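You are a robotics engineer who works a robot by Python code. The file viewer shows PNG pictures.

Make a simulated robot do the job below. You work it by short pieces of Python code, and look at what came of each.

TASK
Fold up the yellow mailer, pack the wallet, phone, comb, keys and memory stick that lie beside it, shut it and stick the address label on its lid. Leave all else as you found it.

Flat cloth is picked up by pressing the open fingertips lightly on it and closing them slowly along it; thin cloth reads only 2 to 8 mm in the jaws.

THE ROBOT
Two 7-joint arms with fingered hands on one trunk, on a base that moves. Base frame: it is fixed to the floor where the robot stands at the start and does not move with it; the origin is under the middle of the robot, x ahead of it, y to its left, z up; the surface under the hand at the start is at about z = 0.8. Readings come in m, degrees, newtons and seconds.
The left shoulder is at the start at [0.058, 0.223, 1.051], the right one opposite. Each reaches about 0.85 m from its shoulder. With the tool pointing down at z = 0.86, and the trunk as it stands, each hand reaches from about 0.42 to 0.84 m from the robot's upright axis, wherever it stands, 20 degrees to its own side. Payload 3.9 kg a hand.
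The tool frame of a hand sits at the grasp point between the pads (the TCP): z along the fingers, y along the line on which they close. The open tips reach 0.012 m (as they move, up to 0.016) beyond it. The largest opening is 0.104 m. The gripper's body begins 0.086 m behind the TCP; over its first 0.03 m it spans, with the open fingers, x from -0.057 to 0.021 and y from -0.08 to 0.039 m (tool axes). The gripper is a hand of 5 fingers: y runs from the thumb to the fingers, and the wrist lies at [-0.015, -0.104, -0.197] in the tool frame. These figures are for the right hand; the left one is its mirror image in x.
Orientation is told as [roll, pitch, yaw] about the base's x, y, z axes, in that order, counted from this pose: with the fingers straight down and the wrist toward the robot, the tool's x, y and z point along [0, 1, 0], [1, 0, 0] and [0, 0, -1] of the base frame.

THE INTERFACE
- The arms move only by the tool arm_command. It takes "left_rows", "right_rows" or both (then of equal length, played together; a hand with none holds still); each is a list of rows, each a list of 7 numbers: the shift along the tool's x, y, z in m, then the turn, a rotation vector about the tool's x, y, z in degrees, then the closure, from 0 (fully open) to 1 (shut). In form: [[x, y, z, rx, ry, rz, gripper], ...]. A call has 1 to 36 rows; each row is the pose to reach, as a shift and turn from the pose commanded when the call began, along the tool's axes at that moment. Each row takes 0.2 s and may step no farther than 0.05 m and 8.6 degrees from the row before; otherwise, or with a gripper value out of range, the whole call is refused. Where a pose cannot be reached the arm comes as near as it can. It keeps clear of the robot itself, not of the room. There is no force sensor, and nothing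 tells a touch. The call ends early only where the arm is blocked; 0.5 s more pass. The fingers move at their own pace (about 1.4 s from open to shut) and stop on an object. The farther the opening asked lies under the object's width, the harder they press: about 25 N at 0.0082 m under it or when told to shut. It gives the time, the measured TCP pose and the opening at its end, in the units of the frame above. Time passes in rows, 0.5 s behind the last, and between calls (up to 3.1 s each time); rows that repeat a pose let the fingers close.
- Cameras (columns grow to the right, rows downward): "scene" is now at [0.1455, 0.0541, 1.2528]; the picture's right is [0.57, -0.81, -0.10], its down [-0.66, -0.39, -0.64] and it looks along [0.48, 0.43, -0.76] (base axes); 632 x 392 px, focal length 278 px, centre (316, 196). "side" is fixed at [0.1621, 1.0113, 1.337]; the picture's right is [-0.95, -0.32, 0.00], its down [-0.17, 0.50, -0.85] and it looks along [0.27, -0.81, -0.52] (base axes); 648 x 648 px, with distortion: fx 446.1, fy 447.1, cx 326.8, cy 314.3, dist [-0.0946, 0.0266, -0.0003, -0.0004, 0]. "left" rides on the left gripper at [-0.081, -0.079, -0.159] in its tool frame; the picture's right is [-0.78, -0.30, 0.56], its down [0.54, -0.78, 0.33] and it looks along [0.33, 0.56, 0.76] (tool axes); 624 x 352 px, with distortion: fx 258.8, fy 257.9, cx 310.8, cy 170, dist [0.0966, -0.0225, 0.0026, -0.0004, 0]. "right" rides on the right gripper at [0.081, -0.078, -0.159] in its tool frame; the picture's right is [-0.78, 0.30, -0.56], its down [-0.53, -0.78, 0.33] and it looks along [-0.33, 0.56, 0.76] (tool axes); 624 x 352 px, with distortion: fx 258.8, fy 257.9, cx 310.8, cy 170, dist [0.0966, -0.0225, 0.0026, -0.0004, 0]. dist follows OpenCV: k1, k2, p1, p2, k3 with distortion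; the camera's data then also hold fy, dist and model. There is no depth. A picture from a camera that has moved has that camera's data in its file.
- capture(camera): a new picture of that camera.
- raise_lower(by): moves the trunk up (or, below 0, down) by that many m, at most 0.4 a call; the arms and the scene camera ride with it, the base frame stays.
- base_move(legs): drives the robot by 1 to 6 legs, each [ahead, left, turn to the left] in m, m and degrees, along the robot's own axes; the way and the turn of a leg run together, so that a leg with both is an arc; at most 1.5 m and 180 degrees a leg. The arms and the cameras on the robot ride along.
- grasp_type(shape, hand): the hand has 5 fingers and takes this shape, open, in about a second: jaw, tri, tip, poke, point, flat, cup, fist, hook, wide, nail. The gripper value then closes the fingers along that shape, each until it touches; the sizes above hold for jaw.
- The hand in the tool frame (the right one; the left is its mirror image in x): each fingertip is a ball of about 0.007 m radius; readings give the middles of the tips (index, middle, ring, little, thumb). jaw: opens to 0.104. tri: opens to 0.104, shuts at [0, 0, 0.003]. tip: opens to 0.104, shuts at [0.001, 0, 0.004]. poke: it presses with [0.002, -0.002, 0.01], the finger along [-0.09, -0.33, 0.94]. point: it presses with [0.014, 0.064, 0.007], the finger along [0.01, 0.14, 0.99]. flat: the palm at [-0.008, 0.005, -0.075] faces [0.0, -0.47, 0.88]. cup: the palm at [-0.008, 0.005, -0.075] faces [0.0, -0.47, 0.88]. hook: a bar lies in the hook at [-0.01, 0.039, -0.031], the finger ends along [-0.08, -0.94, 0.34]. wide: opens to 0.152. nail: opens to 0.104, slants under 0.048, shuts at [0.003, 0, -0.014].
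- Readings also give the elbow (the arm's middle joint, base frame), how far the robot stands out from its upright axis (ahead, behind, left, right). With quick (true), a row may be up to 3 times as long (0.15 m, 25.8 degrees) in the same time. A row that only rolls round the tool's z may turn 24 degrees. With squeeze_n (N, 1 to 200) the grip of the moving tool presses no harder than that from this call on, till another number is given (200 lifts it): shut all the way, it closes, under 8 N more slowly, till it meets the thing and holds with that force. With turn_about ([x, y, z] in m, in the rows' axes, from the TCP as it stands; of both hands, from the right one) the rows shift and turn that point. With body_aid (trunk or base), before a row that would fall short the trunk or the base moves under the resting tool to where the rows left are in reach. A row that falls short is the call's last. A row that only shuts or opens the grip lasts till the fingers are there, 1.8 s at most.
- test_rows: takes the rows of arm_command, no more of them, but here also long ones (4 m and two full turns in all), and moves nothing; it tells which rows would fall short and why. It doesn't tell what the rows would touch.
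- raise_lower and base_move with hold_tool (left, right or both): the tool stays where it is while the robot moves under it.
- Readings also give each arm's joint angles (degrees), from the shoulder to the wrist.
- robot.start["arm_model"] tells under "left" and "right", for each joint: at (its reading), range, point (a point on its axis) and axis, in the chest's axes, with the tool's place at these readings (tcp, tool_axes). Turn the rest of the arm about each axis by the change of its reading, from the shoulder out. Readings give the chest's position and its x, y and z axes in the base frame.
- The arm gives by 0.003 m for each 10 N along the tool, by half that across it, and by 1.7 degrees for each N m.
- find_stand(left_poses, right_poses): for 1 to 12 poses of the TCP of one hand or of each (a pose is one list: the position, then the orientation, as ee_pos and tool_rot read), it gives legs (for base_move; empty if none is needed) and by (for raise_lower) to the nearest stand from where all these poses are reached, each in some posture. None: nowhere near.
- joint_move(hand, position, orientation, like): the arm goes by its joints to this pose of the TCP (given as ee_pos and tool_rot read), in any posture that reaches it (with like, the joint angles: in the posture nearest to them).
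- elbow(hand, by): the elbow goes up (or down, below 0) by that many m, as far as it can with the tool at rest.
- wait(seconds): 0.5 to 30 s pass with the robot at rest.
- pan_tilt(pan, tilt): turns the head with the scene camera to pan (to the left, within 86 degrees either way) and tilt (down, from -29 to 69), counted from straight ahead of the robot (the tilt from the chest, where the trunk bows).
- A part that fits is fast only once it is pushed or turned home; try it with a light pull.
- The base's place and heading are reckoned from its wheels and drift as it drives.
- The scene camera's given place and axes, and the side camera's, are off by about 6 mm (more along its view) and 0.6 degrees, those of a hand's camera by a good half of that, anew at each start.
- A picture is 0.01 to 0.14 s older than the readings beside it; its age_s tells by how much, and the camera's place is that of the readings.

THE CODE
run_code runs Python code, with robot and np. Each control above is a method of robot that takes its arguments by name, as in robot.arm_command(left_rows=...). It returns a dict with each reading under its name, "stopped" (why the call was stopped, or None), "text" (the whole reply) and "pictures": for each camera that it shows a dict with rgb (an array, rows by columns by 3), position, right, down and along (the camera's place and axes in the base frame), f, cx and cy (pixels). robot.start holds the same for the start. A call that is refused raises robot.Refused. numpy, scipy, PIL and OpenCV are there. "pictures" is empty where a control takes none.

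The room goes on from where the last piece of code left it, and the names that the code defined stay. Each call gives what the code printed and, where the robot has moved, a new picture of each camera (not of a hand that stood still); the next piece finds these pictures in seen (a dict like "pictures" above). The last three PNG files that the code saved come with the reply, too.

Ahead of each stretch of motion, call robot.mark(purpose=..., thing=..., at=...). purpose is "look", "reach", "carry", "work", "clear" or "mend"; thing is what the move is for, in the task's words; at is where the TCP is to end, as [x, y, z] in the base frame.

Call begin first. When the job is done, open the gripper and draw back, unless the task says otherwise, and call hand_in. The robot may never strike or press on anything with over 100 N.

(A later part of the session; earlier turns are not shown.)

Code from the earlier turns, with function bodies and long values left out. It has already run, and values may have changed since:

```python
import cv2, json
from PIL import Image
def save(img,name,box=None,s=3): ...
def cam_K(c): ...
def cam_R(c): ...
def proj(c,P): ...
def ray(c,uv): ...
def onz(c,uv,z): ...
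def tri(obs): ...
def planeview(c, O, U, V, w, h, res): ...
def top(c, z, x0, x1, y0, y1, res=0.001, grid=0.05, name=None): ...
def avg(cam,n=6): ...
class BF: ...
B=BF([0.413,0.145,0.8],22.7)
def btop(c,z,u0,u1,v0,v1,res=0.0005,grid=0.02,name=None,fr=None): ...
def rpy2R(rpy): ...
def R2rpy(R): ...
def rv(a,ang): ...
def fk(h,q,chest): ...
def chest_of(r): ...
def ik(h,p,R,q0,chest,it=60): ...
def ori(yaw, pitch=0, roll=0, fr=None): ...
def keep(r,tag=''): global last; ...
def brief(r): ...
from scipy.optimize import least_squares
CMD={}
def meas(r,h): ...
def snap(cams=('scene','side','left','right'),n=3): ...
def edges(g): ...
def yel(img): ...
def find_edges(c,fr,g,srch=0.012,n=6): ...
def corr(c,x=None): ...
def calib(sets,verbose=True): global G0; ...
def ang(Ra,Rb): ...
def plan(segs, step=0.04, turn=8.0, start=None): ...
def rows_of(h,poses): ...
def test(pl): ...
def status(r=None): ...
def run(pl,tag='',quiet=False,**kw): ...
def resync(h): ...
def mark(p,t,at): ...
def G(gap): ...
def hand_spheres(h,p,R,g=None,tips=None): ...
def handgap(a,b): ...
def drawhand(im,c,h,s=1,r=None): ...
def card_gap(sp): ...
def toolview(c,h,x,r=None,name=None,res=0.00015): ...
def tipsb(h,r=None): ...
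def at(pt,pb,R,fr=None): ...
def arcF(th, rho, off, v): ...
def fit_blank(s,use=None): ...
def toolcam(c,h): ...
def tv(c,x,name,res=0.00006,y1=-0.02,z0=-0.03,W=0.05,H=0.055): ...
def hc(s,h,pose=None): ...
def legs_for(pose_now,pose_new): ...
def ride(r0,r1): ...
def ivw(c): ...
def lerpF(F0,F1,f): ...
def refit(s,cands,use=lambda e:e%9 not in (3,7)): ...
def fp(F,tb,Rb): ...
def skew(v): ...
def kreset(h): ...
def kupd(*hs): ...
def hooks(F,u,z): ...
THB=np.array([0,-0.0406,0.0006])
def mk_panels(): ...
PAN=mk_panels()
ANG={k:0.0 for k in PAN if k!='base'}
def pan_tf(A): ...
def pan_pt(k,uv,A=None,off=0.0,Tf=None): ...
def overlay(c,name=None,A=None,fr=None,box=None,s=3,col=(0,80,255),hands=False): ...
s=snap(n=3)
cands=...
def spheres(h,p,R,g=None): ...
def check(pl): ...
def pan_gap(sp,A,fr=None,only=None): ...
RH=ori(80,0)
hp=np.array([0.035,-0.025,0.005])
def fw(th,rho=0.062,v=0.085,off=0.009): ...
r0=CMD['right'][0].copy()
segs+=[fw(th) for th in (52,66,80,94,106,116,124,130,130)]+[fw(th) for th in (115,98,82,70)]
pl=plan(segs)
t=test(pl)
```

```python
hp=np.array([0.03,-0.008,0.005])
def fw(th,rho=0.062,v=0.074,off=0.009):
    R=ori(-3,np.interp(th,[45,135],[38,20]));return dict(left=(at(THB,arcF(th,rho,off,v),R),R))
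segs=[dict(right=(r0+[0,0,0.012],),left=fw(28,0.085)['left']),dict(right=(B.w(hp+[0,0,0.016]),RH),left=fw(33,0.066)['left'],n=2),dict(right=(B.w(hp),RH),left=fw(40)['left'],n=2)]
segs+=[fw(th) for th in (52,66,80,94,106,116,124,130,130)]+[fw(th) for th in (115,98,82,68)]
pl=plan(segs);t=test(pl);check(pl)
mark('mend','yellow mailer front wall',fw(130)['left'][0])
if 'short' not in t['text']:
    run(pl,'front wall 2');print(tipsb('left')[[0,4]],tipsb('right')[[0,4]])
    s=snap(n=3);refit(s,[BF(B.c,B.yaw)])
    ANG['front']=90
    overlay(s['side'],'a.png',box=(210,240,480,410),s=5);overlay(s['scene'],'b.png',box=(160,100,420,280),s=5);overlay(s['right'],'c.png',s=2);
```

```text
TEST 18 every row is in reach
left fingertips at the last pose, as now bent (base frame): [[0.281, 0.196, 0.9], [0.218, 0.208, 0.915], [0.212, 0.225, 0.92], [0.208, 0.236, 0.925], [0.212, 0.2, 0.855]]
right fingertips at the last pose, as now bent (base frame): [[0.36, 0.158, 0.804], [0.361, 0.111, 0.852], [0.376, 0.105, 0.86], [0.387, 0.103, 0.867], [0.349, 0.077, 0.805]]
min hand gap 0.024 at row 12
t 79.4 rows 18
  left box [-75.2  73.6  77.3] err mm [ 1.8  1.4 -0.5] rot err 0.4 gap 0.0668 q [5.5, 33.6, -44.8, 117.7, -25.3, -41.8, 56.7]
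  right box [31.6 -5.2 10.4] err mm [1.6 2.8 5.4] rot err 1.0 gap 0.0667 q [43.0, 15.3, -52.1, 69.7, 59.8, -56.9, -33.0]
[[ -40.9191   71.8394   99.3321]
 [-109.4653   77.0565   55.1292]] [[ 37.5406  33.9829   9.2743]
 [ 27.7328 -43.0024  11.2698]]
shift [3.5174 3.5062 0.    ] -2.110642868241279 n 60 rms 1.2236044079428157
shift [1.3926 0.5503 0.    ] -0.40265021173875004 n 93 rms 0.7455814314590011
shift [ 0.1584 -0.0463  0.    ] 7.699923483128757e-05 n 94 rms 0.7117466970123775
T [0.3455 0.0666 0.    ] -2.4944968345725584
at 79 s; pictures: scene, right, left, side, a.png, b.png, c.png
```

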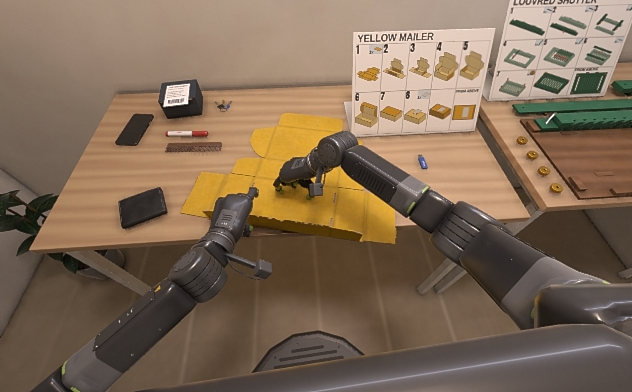

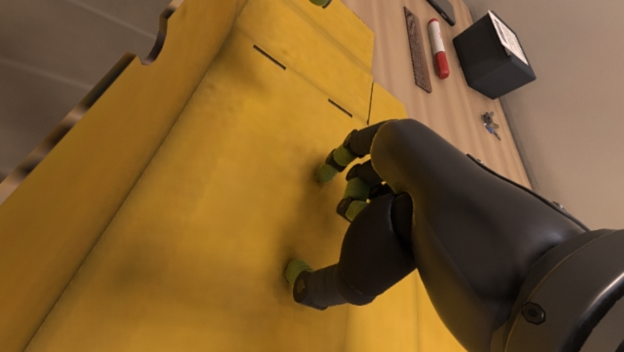

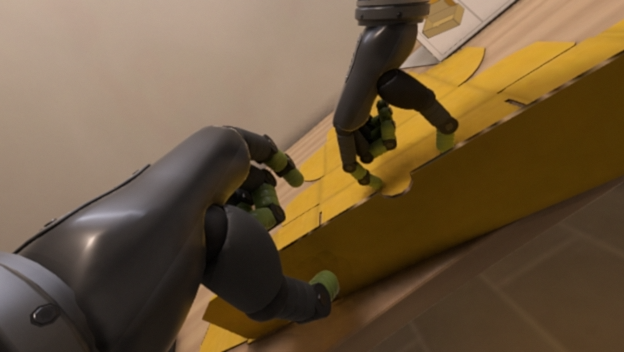

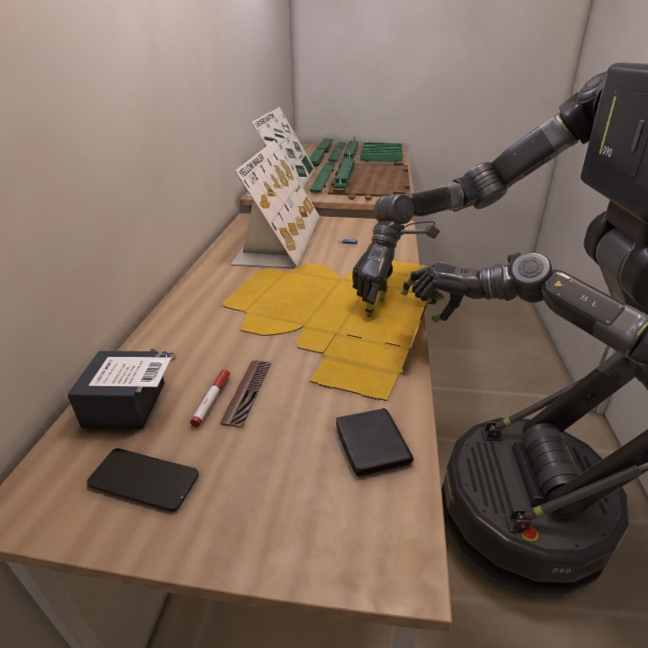

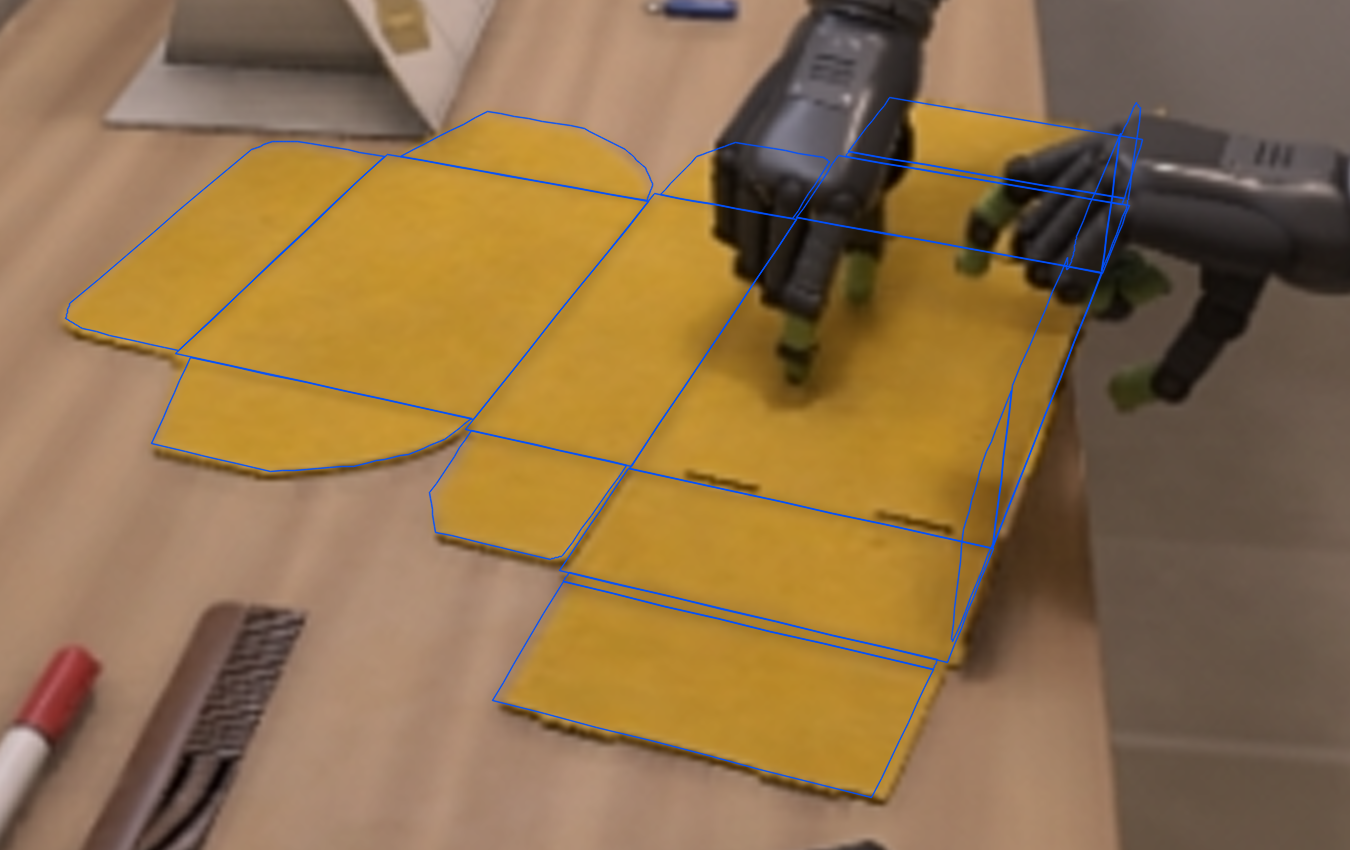

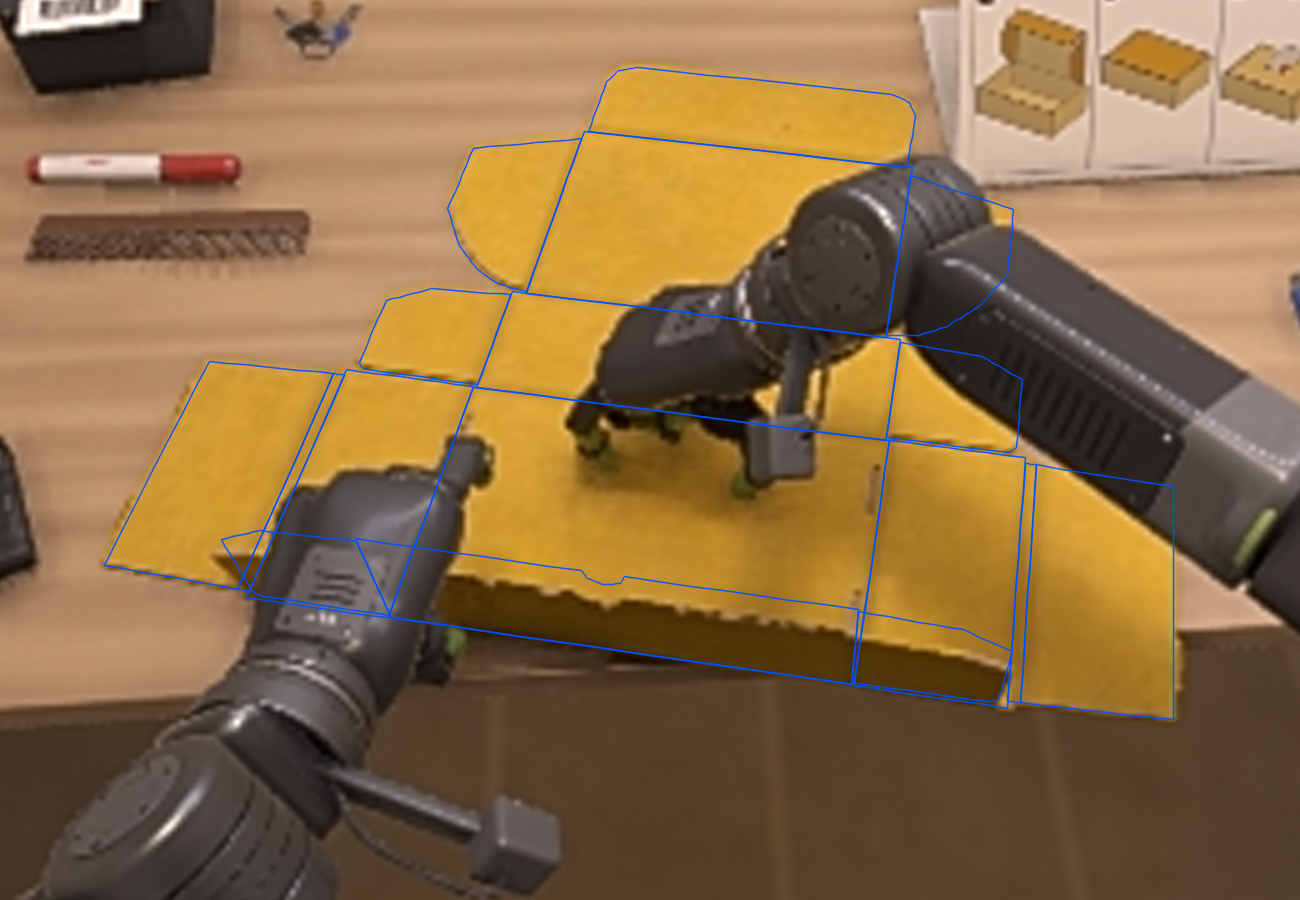

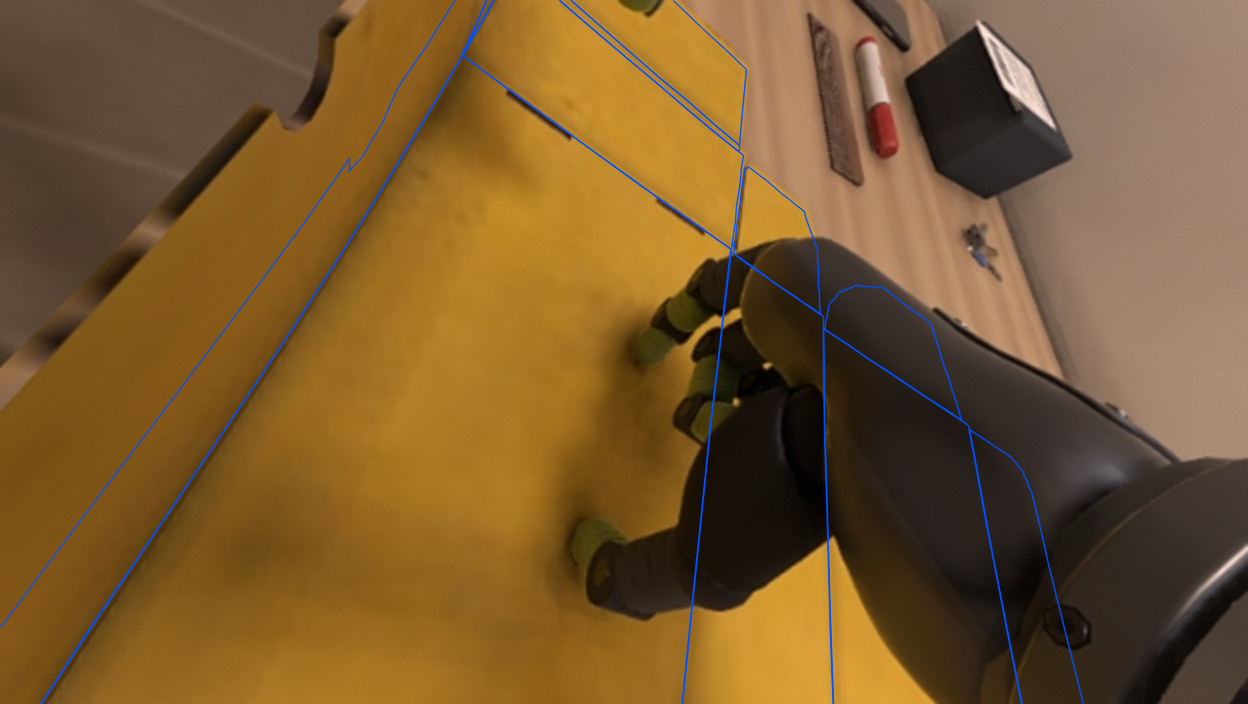

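```python
def fitpts(obs,free,pose=False,A=None,verbose=True):
    # obs: (cam, panel, (u,v), pixel); free: list of angle names
    A=dict(A or ANG);cs={id(c):corr(c) for c,_,_,_ in obs}
    def res(x):
        a=dict(A,**dict(zip(free,x)));fr=BF(B.w([x[-3]/1000,x[-2]/1000,0]),B.yaw+x[-1]) if pose else B;Tf=pan_tf(a)
        return np.nan_to_num(np.concatenate([proj(cs[id(c)],fr.w(pan_pt(k,uv,Tf=Tf)))[0]-px for c,k,uv,px in obs]),nan=100)
    z=least_squares(res,[A[k] for k in free]+([0,0,0] if pose else []))
    if verbose: print(dict(zip(free,np.round(z.x,1))),z.x[len(free):],'res',np.round(z.fun,1))
    ANG.update(dict(zip(free,z.x)))
    if pose: B.set(B.w([z.x[-3]/1000,z.x[-2]/1000,0]),B.yaw+z.x[-1])
fitpts([(s['right'],'front',(-156,-10.5),(134,54)),(s['left'],'front',(-156,-10.5),(410,174))],['front'])
def fw(th,rho,v=0.07,off=0.009):
    R=ori(-3,np.interp(th,[45,140],[38,20]));return dict(left=(at(THB,arcF(th,rho,off,v),R),R))
r0=CMD['right'][0].copy()
segs=[dict(fw(76,0.069),right=(r0-[0,0,0.002],))]+[fw(th,np.interp(th,[85,143],[0.069,0.056])) for th in (90,104,116,127,136,143,143)]+[fw(th,0.06) for th in (124,104,88,76)]
pl=plan(segs);t=test(pl);check(pl);print(pan_gap(spheres('right',*CMD['right']),dict(ANG,front=143),only=['front','feR']))
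mark('work','yellow mailer front wall',fw(143,0.056)['left'][0])
if 'short' not in t['text']:
    run(pl,'front wall 3')
    s=snap(n=3);refit(s,[BF(B.c,B.yaw)])
    ANG['front']=90
    overlay(s['left'],'a.png',s=2);overlay(s['scene'],'b.png',box=(160,100,420,280),s=5);overlay(s['right'],'c.png',s=2);
```

```text
{'front': np.float64(80.5)} [] res [-0.9  3.4  1.5  1.4]
TEST 12 every row is in reach
left fingertips at the last pose, as now bent (base frame): [[0.299, 0.197, 0.9], [0.236, 0.212, 0.917], [0.231, 0.229, 0.922], [0.227, 0.24, 0.927], [0.229, 0.206, 0.857]]
right fingertips at the last pose, as now bent (base frame): [[0.359, 0.156, 0.802], [0.361, 0.111, 0.85], [0.376, 0.105, 0.858], [0.387, 0.103, 0.865], [0.349, 0.078, 0.804]]
min hand gap 0.019 at row 6
{'front': (25, 43), 'feR': (60, 42)}
t 83.0 rows 12
  left box [-66.2  68.2  79.7] err mm [ 2.1 -0.1  0.8] rot err 0.3 gap 0.0670 q [10.8, 34.7, -46.3, 115.3, -17.4, -40.7, 53.3]
  right box [27.8 -8.7 10.7] err mm [2.4 2.1 7.7] rot err 1.0 gap 0.0654 q [42.8, 15.5, -52.0, 69.6, 60.4, -56.8, -33.7]
shift [-0.138  -0.1138  0.    ] 0.0560090547430363 n 94 rms 0.934102922327541
shift [-0.0148  0.0018  0.    ] 0.000598522669703172 n 94 rms 0.9029538235341854
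shift [-0.0021  0.0007  0.    ] -0.0001496379808236803 n 94 rms 0.9016221325521154
T [0.3453 0.0666 0.    ] -2.4380388951406426
at 83 s; pictures: scene, left, side, a.png, b.png, c.png
```

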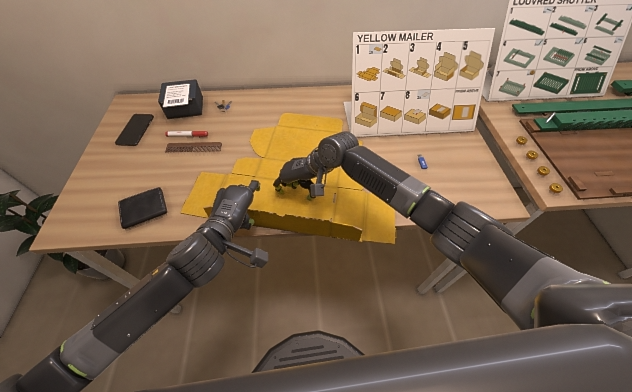

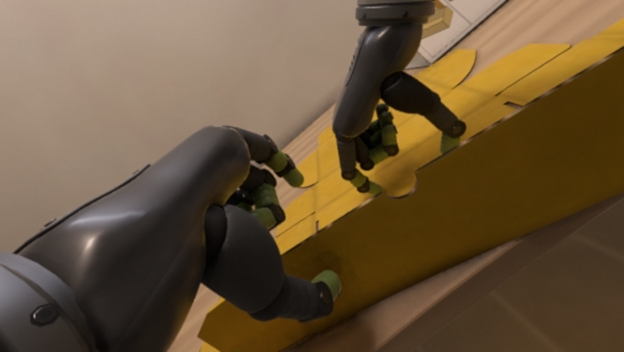

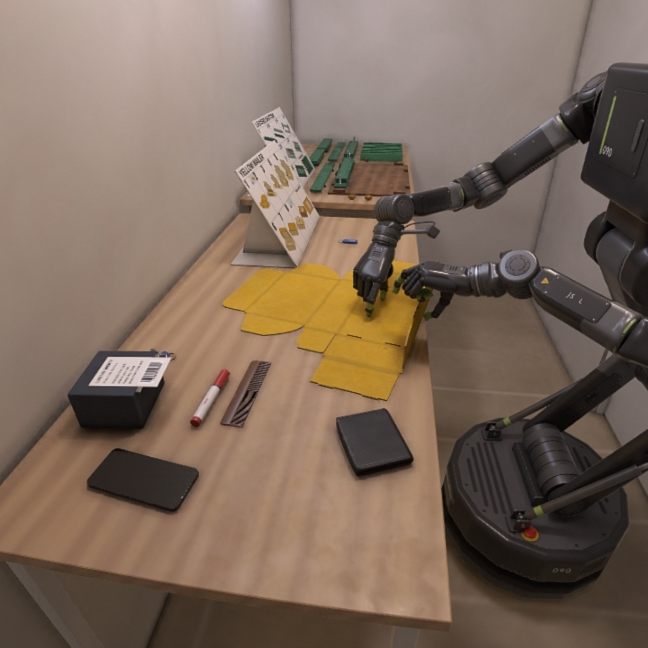

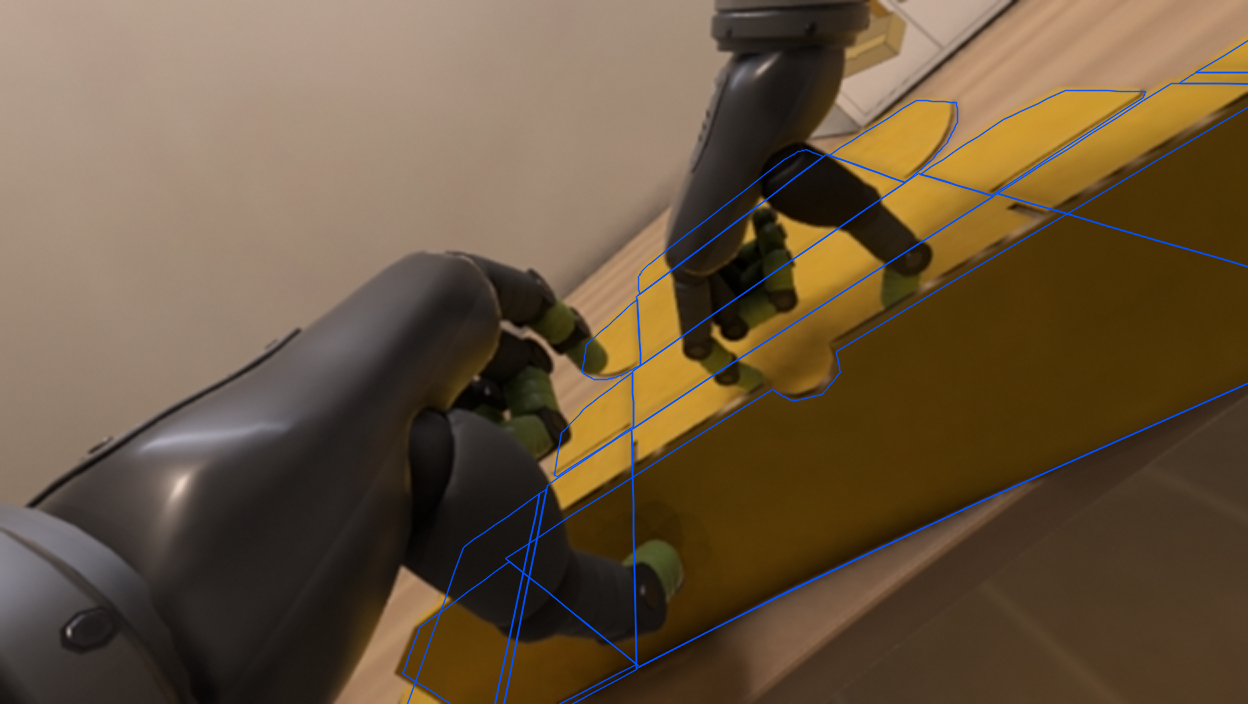

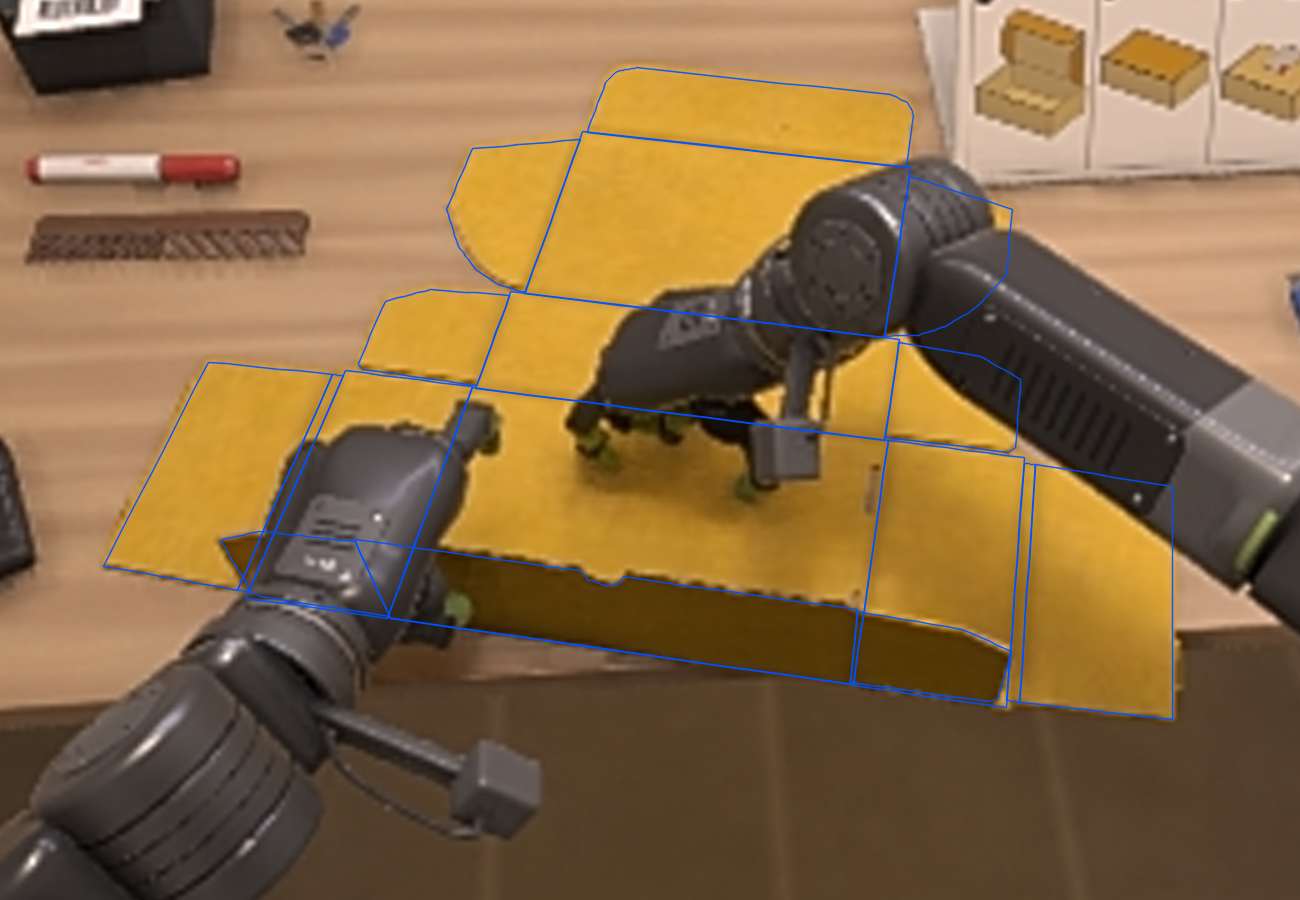

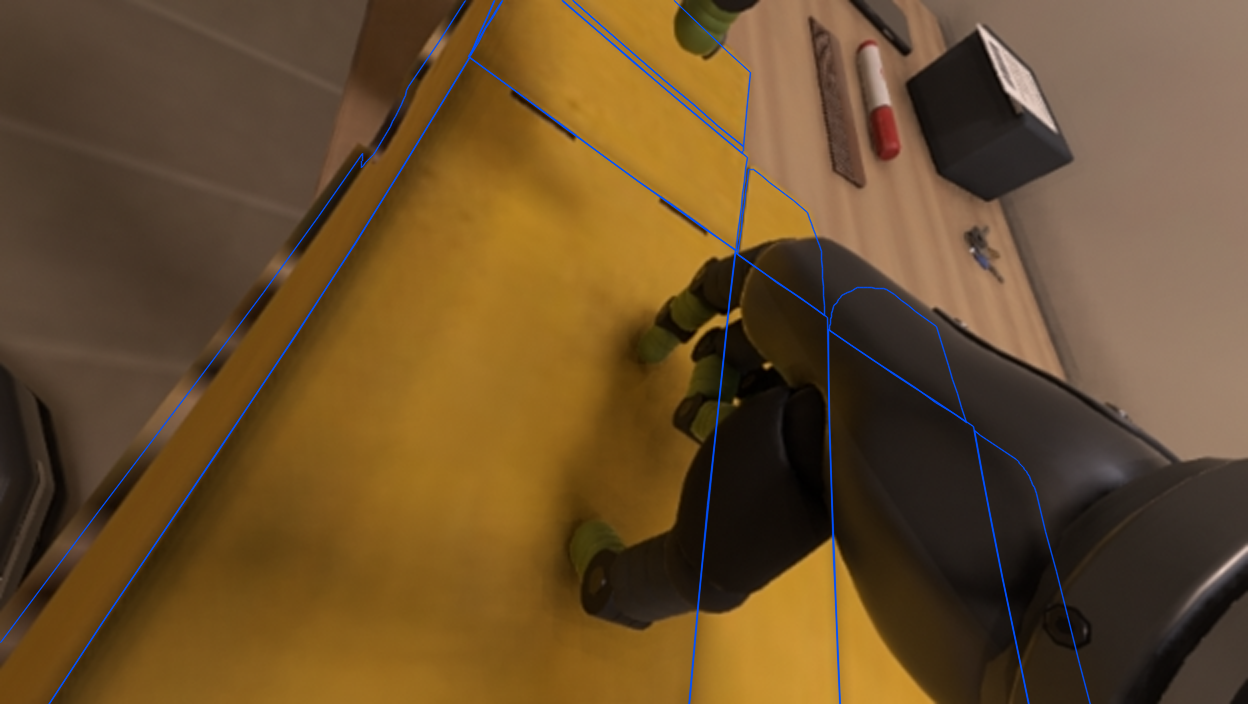

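```python
ANG['front']=90.5
r0=CMD['right'][0].copy()
mark('reach','yellow mailer back wall',B.w([0.06,-0.27,0.10]))
pl=plan([dict(right=(r0+[0,0,0.03],)),dict(right=(B.w([0.04,-0.10,0.10]),ori(82,5))),dict(right=(B.w([0.05,-0.27,0.10]),ori(85,15),0.0))]);t=test(pl);check(pl)
print([min(pan_gap(spheres('right',*q),ANG,only=['front','feR']).values()) for q in pl['right']],min(card_gap(spheres('right',*q)) for q in pl['right']))
if 'short' not in t['text']:
    run(pl,'right off');kupd('right','left')
    print('nail open',last['right_fingertips'])
    r=keep(robot.grasp_type(shape='point',hand='right'));status();print(r['right_fingertips'])
    s=snap(n=4);toolview(s['right'],'right',0.012,name='a.png');toolview(s['scene'],'right',0.012,name='b.png');save(s['side'],'c.png',(310,160,450,300),7)
```

```text
TEST 9 every row is in reach
right fingertips at the last pose, as now bent (base frame): [[0.371, -0.104, 0.91], [0.373, -0.161, 0.944], [0.388, -0.168, 0.951], [0.398, -0.172, 0.958], [0.363, -0.183, 0.891]]
min hand gap 0.052 at row 0
[(83, 42), (93, 44), (100, 45), (110, 47), (112, 47), (118, 47), (126, 19), (130, 19), (139, 19)] 0.22827799372536844
t 86.1 rows 9
  left box [-65.3  68.3  77.6] err mm [ 2.7 -0.1 -1.3] rot err 0.1 gap 0.0667 q [10.6, 34.7, -46.2, 115.3, -17.5, -40.6, 53.4]
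  right box [  51.6 -271.8   99.4] err mm [ 1.6 -1.8 -0.6] rot err 0.2 gap 0.0915 q [25.9, 51.2, -27.0, 86.2, 101.0, -64.1, -65.3]
nail open [[0.0011, 0.0584, 0.0022], [-0.0093, -0.0036, -0.0464], [-0.0242, -0.0066, -0.0549], [-0.0362, -0.0081, -0.0623], [0.0, -0.0598, 0.0006]]
  left box [-65.3  68.2  77.6] err mm [ 1.6 -0.2 -0.8] rot err 0.1 gap 0.0667 q [10.6, 34.7, -46.2, 115.3, -17.5, -40.6, 53.4]
  right box [  52.  -271.5   99.5] err mm [ 1.1 -0.3 -0.1] rot err 0.1 gap 0.0002 q [26.0, 51.1, -27.0, 86.2, 101.0, -64.1, -65.3]
[[0.014, 0.0644, 0.0002], [-0.0097, -0.0074, -0.0553], [-0.0261, -0.0098, -0.0596], [-0.0369, -0.011, -0.0599], [0.0175, 0.0329, -0.0283]]
at 88 s; pictures: scene, right, side, a.png, b.png, c.png
```

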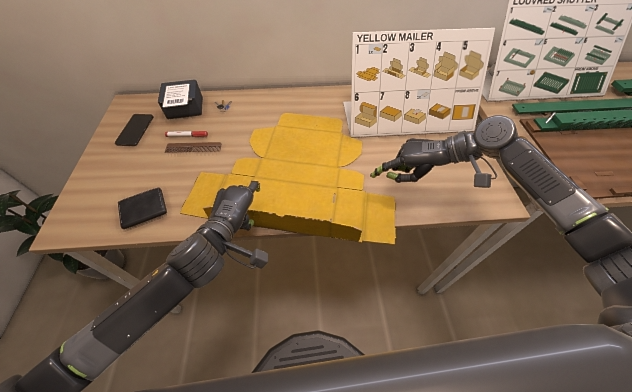

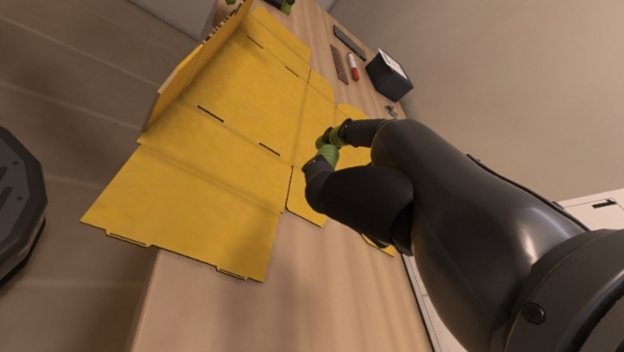

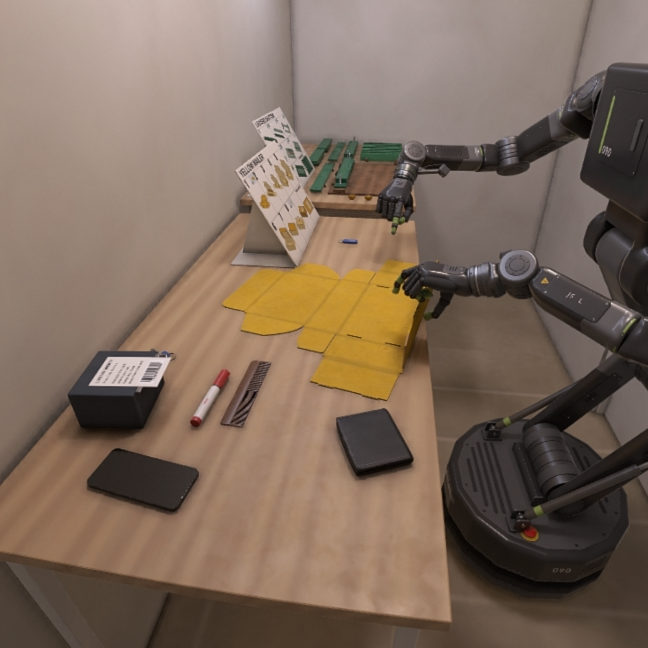

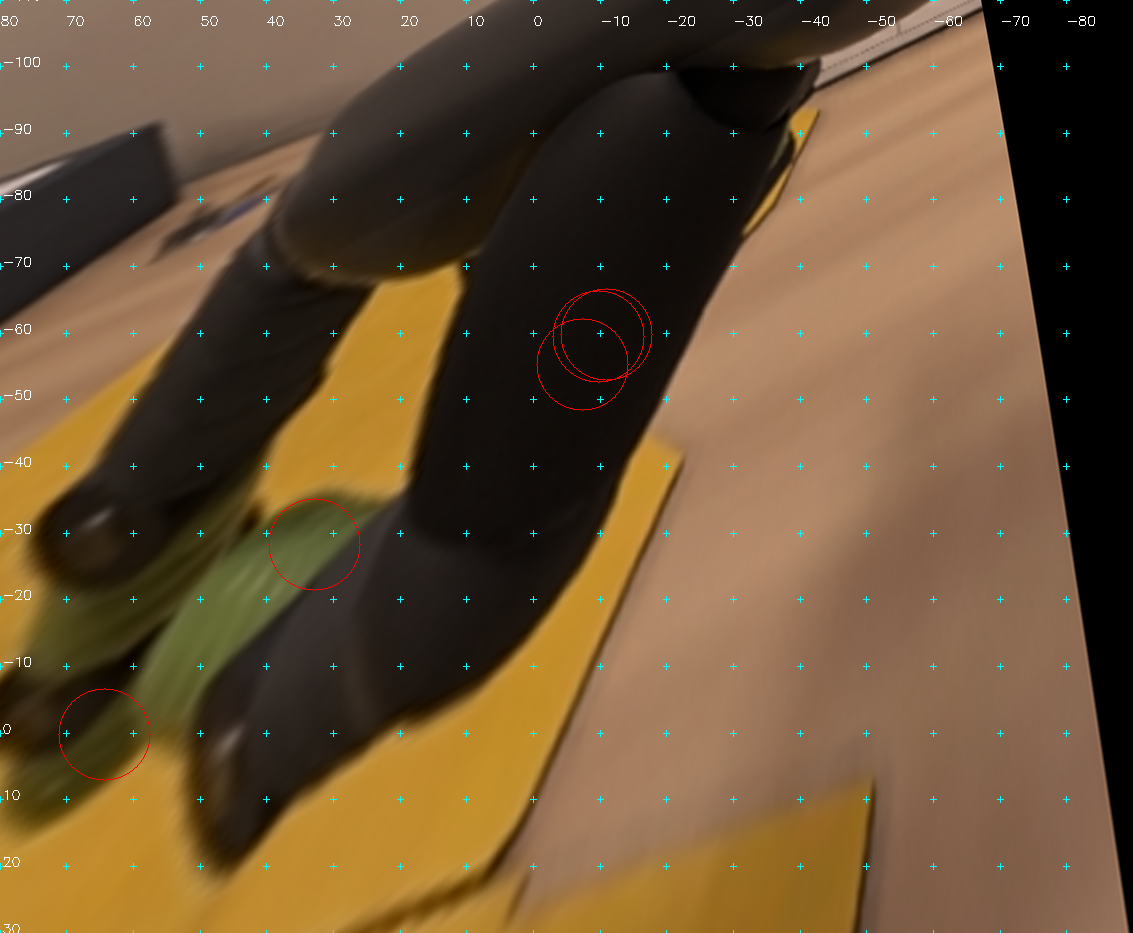

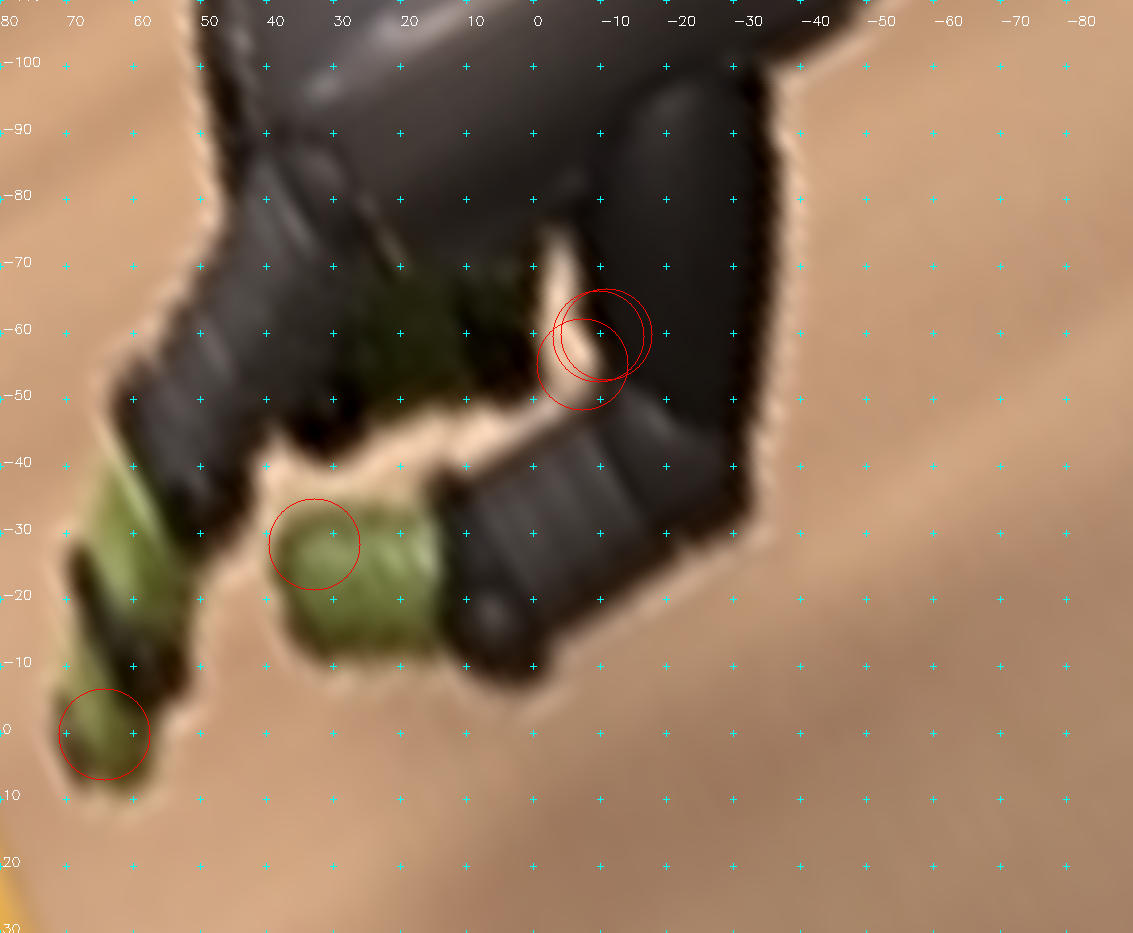

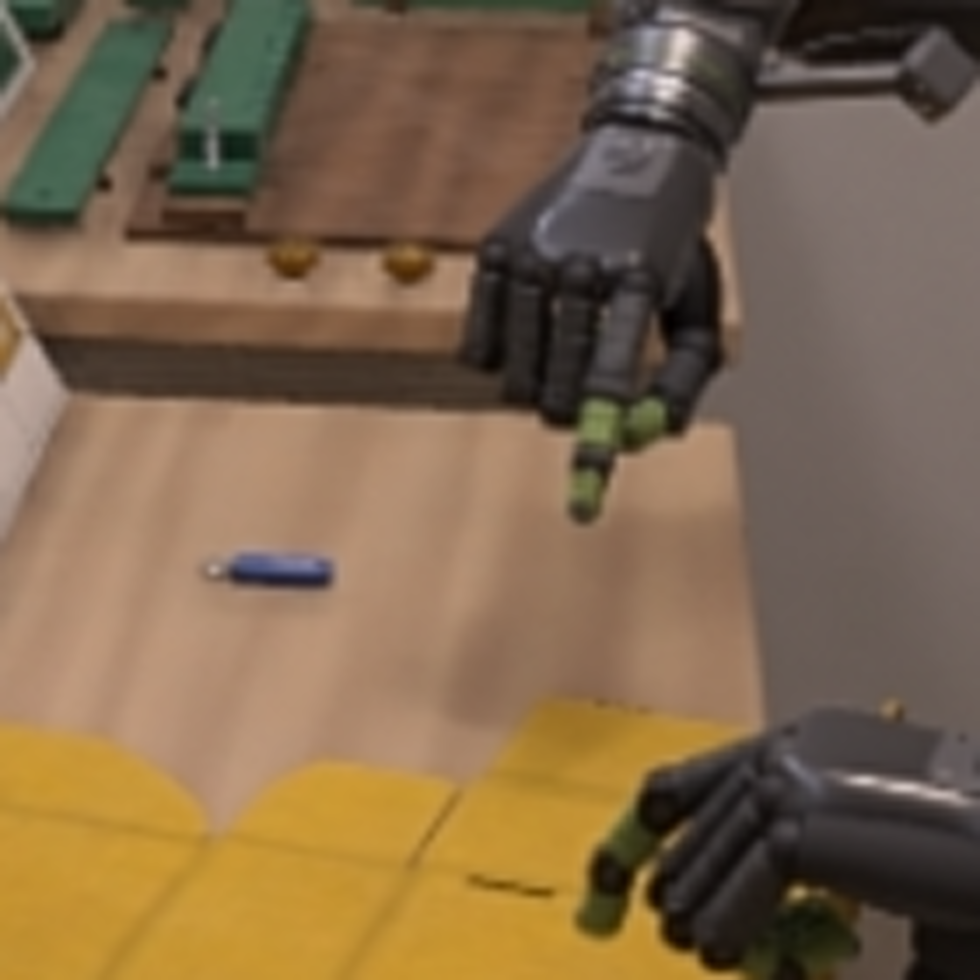

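```python
def chain(pts,rs,n=3):
    o=[]
    for a,b,ra,rb in zip(pts[:-1],pts[1:],rs[:-1],rs[1:]):
        k=max(2,int(np.linalg.norm(np.array(a)-b)/9)+1)
        for f in np.linspace(0,1,k,endpoint=False): o.append((*(np.array(a)*(1-f)+np.array(b)*f),ra*(1-f)+rb*f))
    return o+[(*pts[-1],rs[-1])]
MCP=[(8,32,-78),(-10,31,-77),(-28,29,-78),(-46,25,-80)]
def model(shape,gap=0.067):
    S_=[];lab=[]
    def add(l,x): S_.extend(x);lab.extend([l]*len(x))
    for x in (3,-17,-38): add('palm',chain([(x,22,-80),(x*0.9-1,-20,-100),(x*0.65-5,-52,-120)],[14,15,17]))
    add('flange',[(-15,-62,-141,33),(-15,-76,-160,35)]);add('wrist',[(-15,-104,-197,48)]);add('cam',[(88,-88,-174,22),(60,-84,-166,9),(42,-82,-163,9),(26,-80,-162,9)])
    R4=[10,9,8,7.5]
    if shape in ('point','nail'):
        for i in (1,2,3):
            x=MCP[i][0];dz=(0,0,-3,-9)[i];e=-4 if shape=='point' else 0
            add('curl',chain([MCP[i],(x,33-(i-1)*2,-32+dz),(x,4-(i-1)*2,-32+dz+e),(x*0.8,-6,-50+dz+e)],R4))
    if shape=='point':
        add('index',chain([MCP[0],(11,54,-40),(13,61,-16),(14,64.4,0)],R4));add('thumb',chain([(6,-20,-88),(13,-17,-45),(18,10,-27),(17.5,32,-27)],[17,13,9,8.5]))
    if shape=='nail':
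        gs=[0,0.041,0.067,0.104];I=lambda L:tuple(np.interp(gap,gs,np.array(L)[:,k]) for k in range(3))
        add('index',chain([MCP[0],I([(5,38,-34),(4,52,-40),(4,51,-39),(4,54,-40)]),I([(3,24,-14),(2,44,-15),(2,50,-15),(2,59,-16)]),I([(3,7,-14),(2,28.5,-14),(0,42,3),(0,58,3)])],R4))
        add('thumb',chain([(2,-22,-88),I([(0,-26,-50),(0,-42,-52),(0,-44,-52),(0,-47,-52)]),I([(0,-27,-14),(0,-48,-14),(0,-50,-14),(0,-59,-17)]),I([(0,-7,-14),(0,-27.4,-14.5),(0,-41,1.5),(0,-60,2)])],[17,12,9,8.5]))
    if shape=='jaw':
        f=gap/0.104
        for i,(xo,zo) in enumerate(((6,3),(-11,4),(-28,0),(-43,-15))):
            ty=7+52*f;add('index' if i==0 else 'fing',chain([MCP[i],((MCP[i][0]+xo)/2,33+21*f-(4 if i==3 else 0),-35-5*f+zo*0.5),(xo,17+42*f,zo-14-4*f),(xo,ty,zo)],R4))
        add('thumb',chain([(2,-22,-88),(0,-28-19*f,-52),(0,-19-40*f,-13-4*f),(0,-8-52*f,2)],[17,12,9,8.5]))
    return np.array(S_,float)/1000,np.array(lab)
SH={'left':'nail','right':'point'}
_mc={}
def spheres(h,p,R,g=0.0,shape=None,lab=False):
    key=(shape or SH[h],round(0.104*(1-g),3))
    if key not in _mc: _mc[key]=model(*key)
    M,l=_mc[key];M=M.copy()
    if h=='left': M[:,0]*=-1
    o=np.c_[M[:,:3]@R.T+p,M[:,3]]
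    return (o,l) if lab else o
def drawh(c,h,im,s):
    c=corr(c)
    for sp in spheres(h,*CMD[h]):
        uv=proj(c,sp[:3])[0]
        if np.isfinite(uv).all(): cv2.circle(im,tuple(int(round(x)) for x in (uv+0.5)*s-0.5),int(round(sp[3]*c['f']/((sp[:3]-c['position'])@c['along'])*s)),(0,255,0),1)
for nm,k,box in (('a.png','side',(320,160,540,340)),('b.png','scene',(170,100,530,320))):
    sc=6 if k=='side' else 4;im=cv2.resize(s[k]['rgb'],None,fx=sc,fy=sc,interpolation=cv2.INTER_CUBIC);drawh(s[k],'left',im,sc);drawh(s[k],'right',im,sc);Image.fromarray(im[box[1]*sc:box[3]*sc,box[0]*sc:box[2]*sc]).save(nm)
```

```text
at 88 s; pictures: a.png, b.png
```

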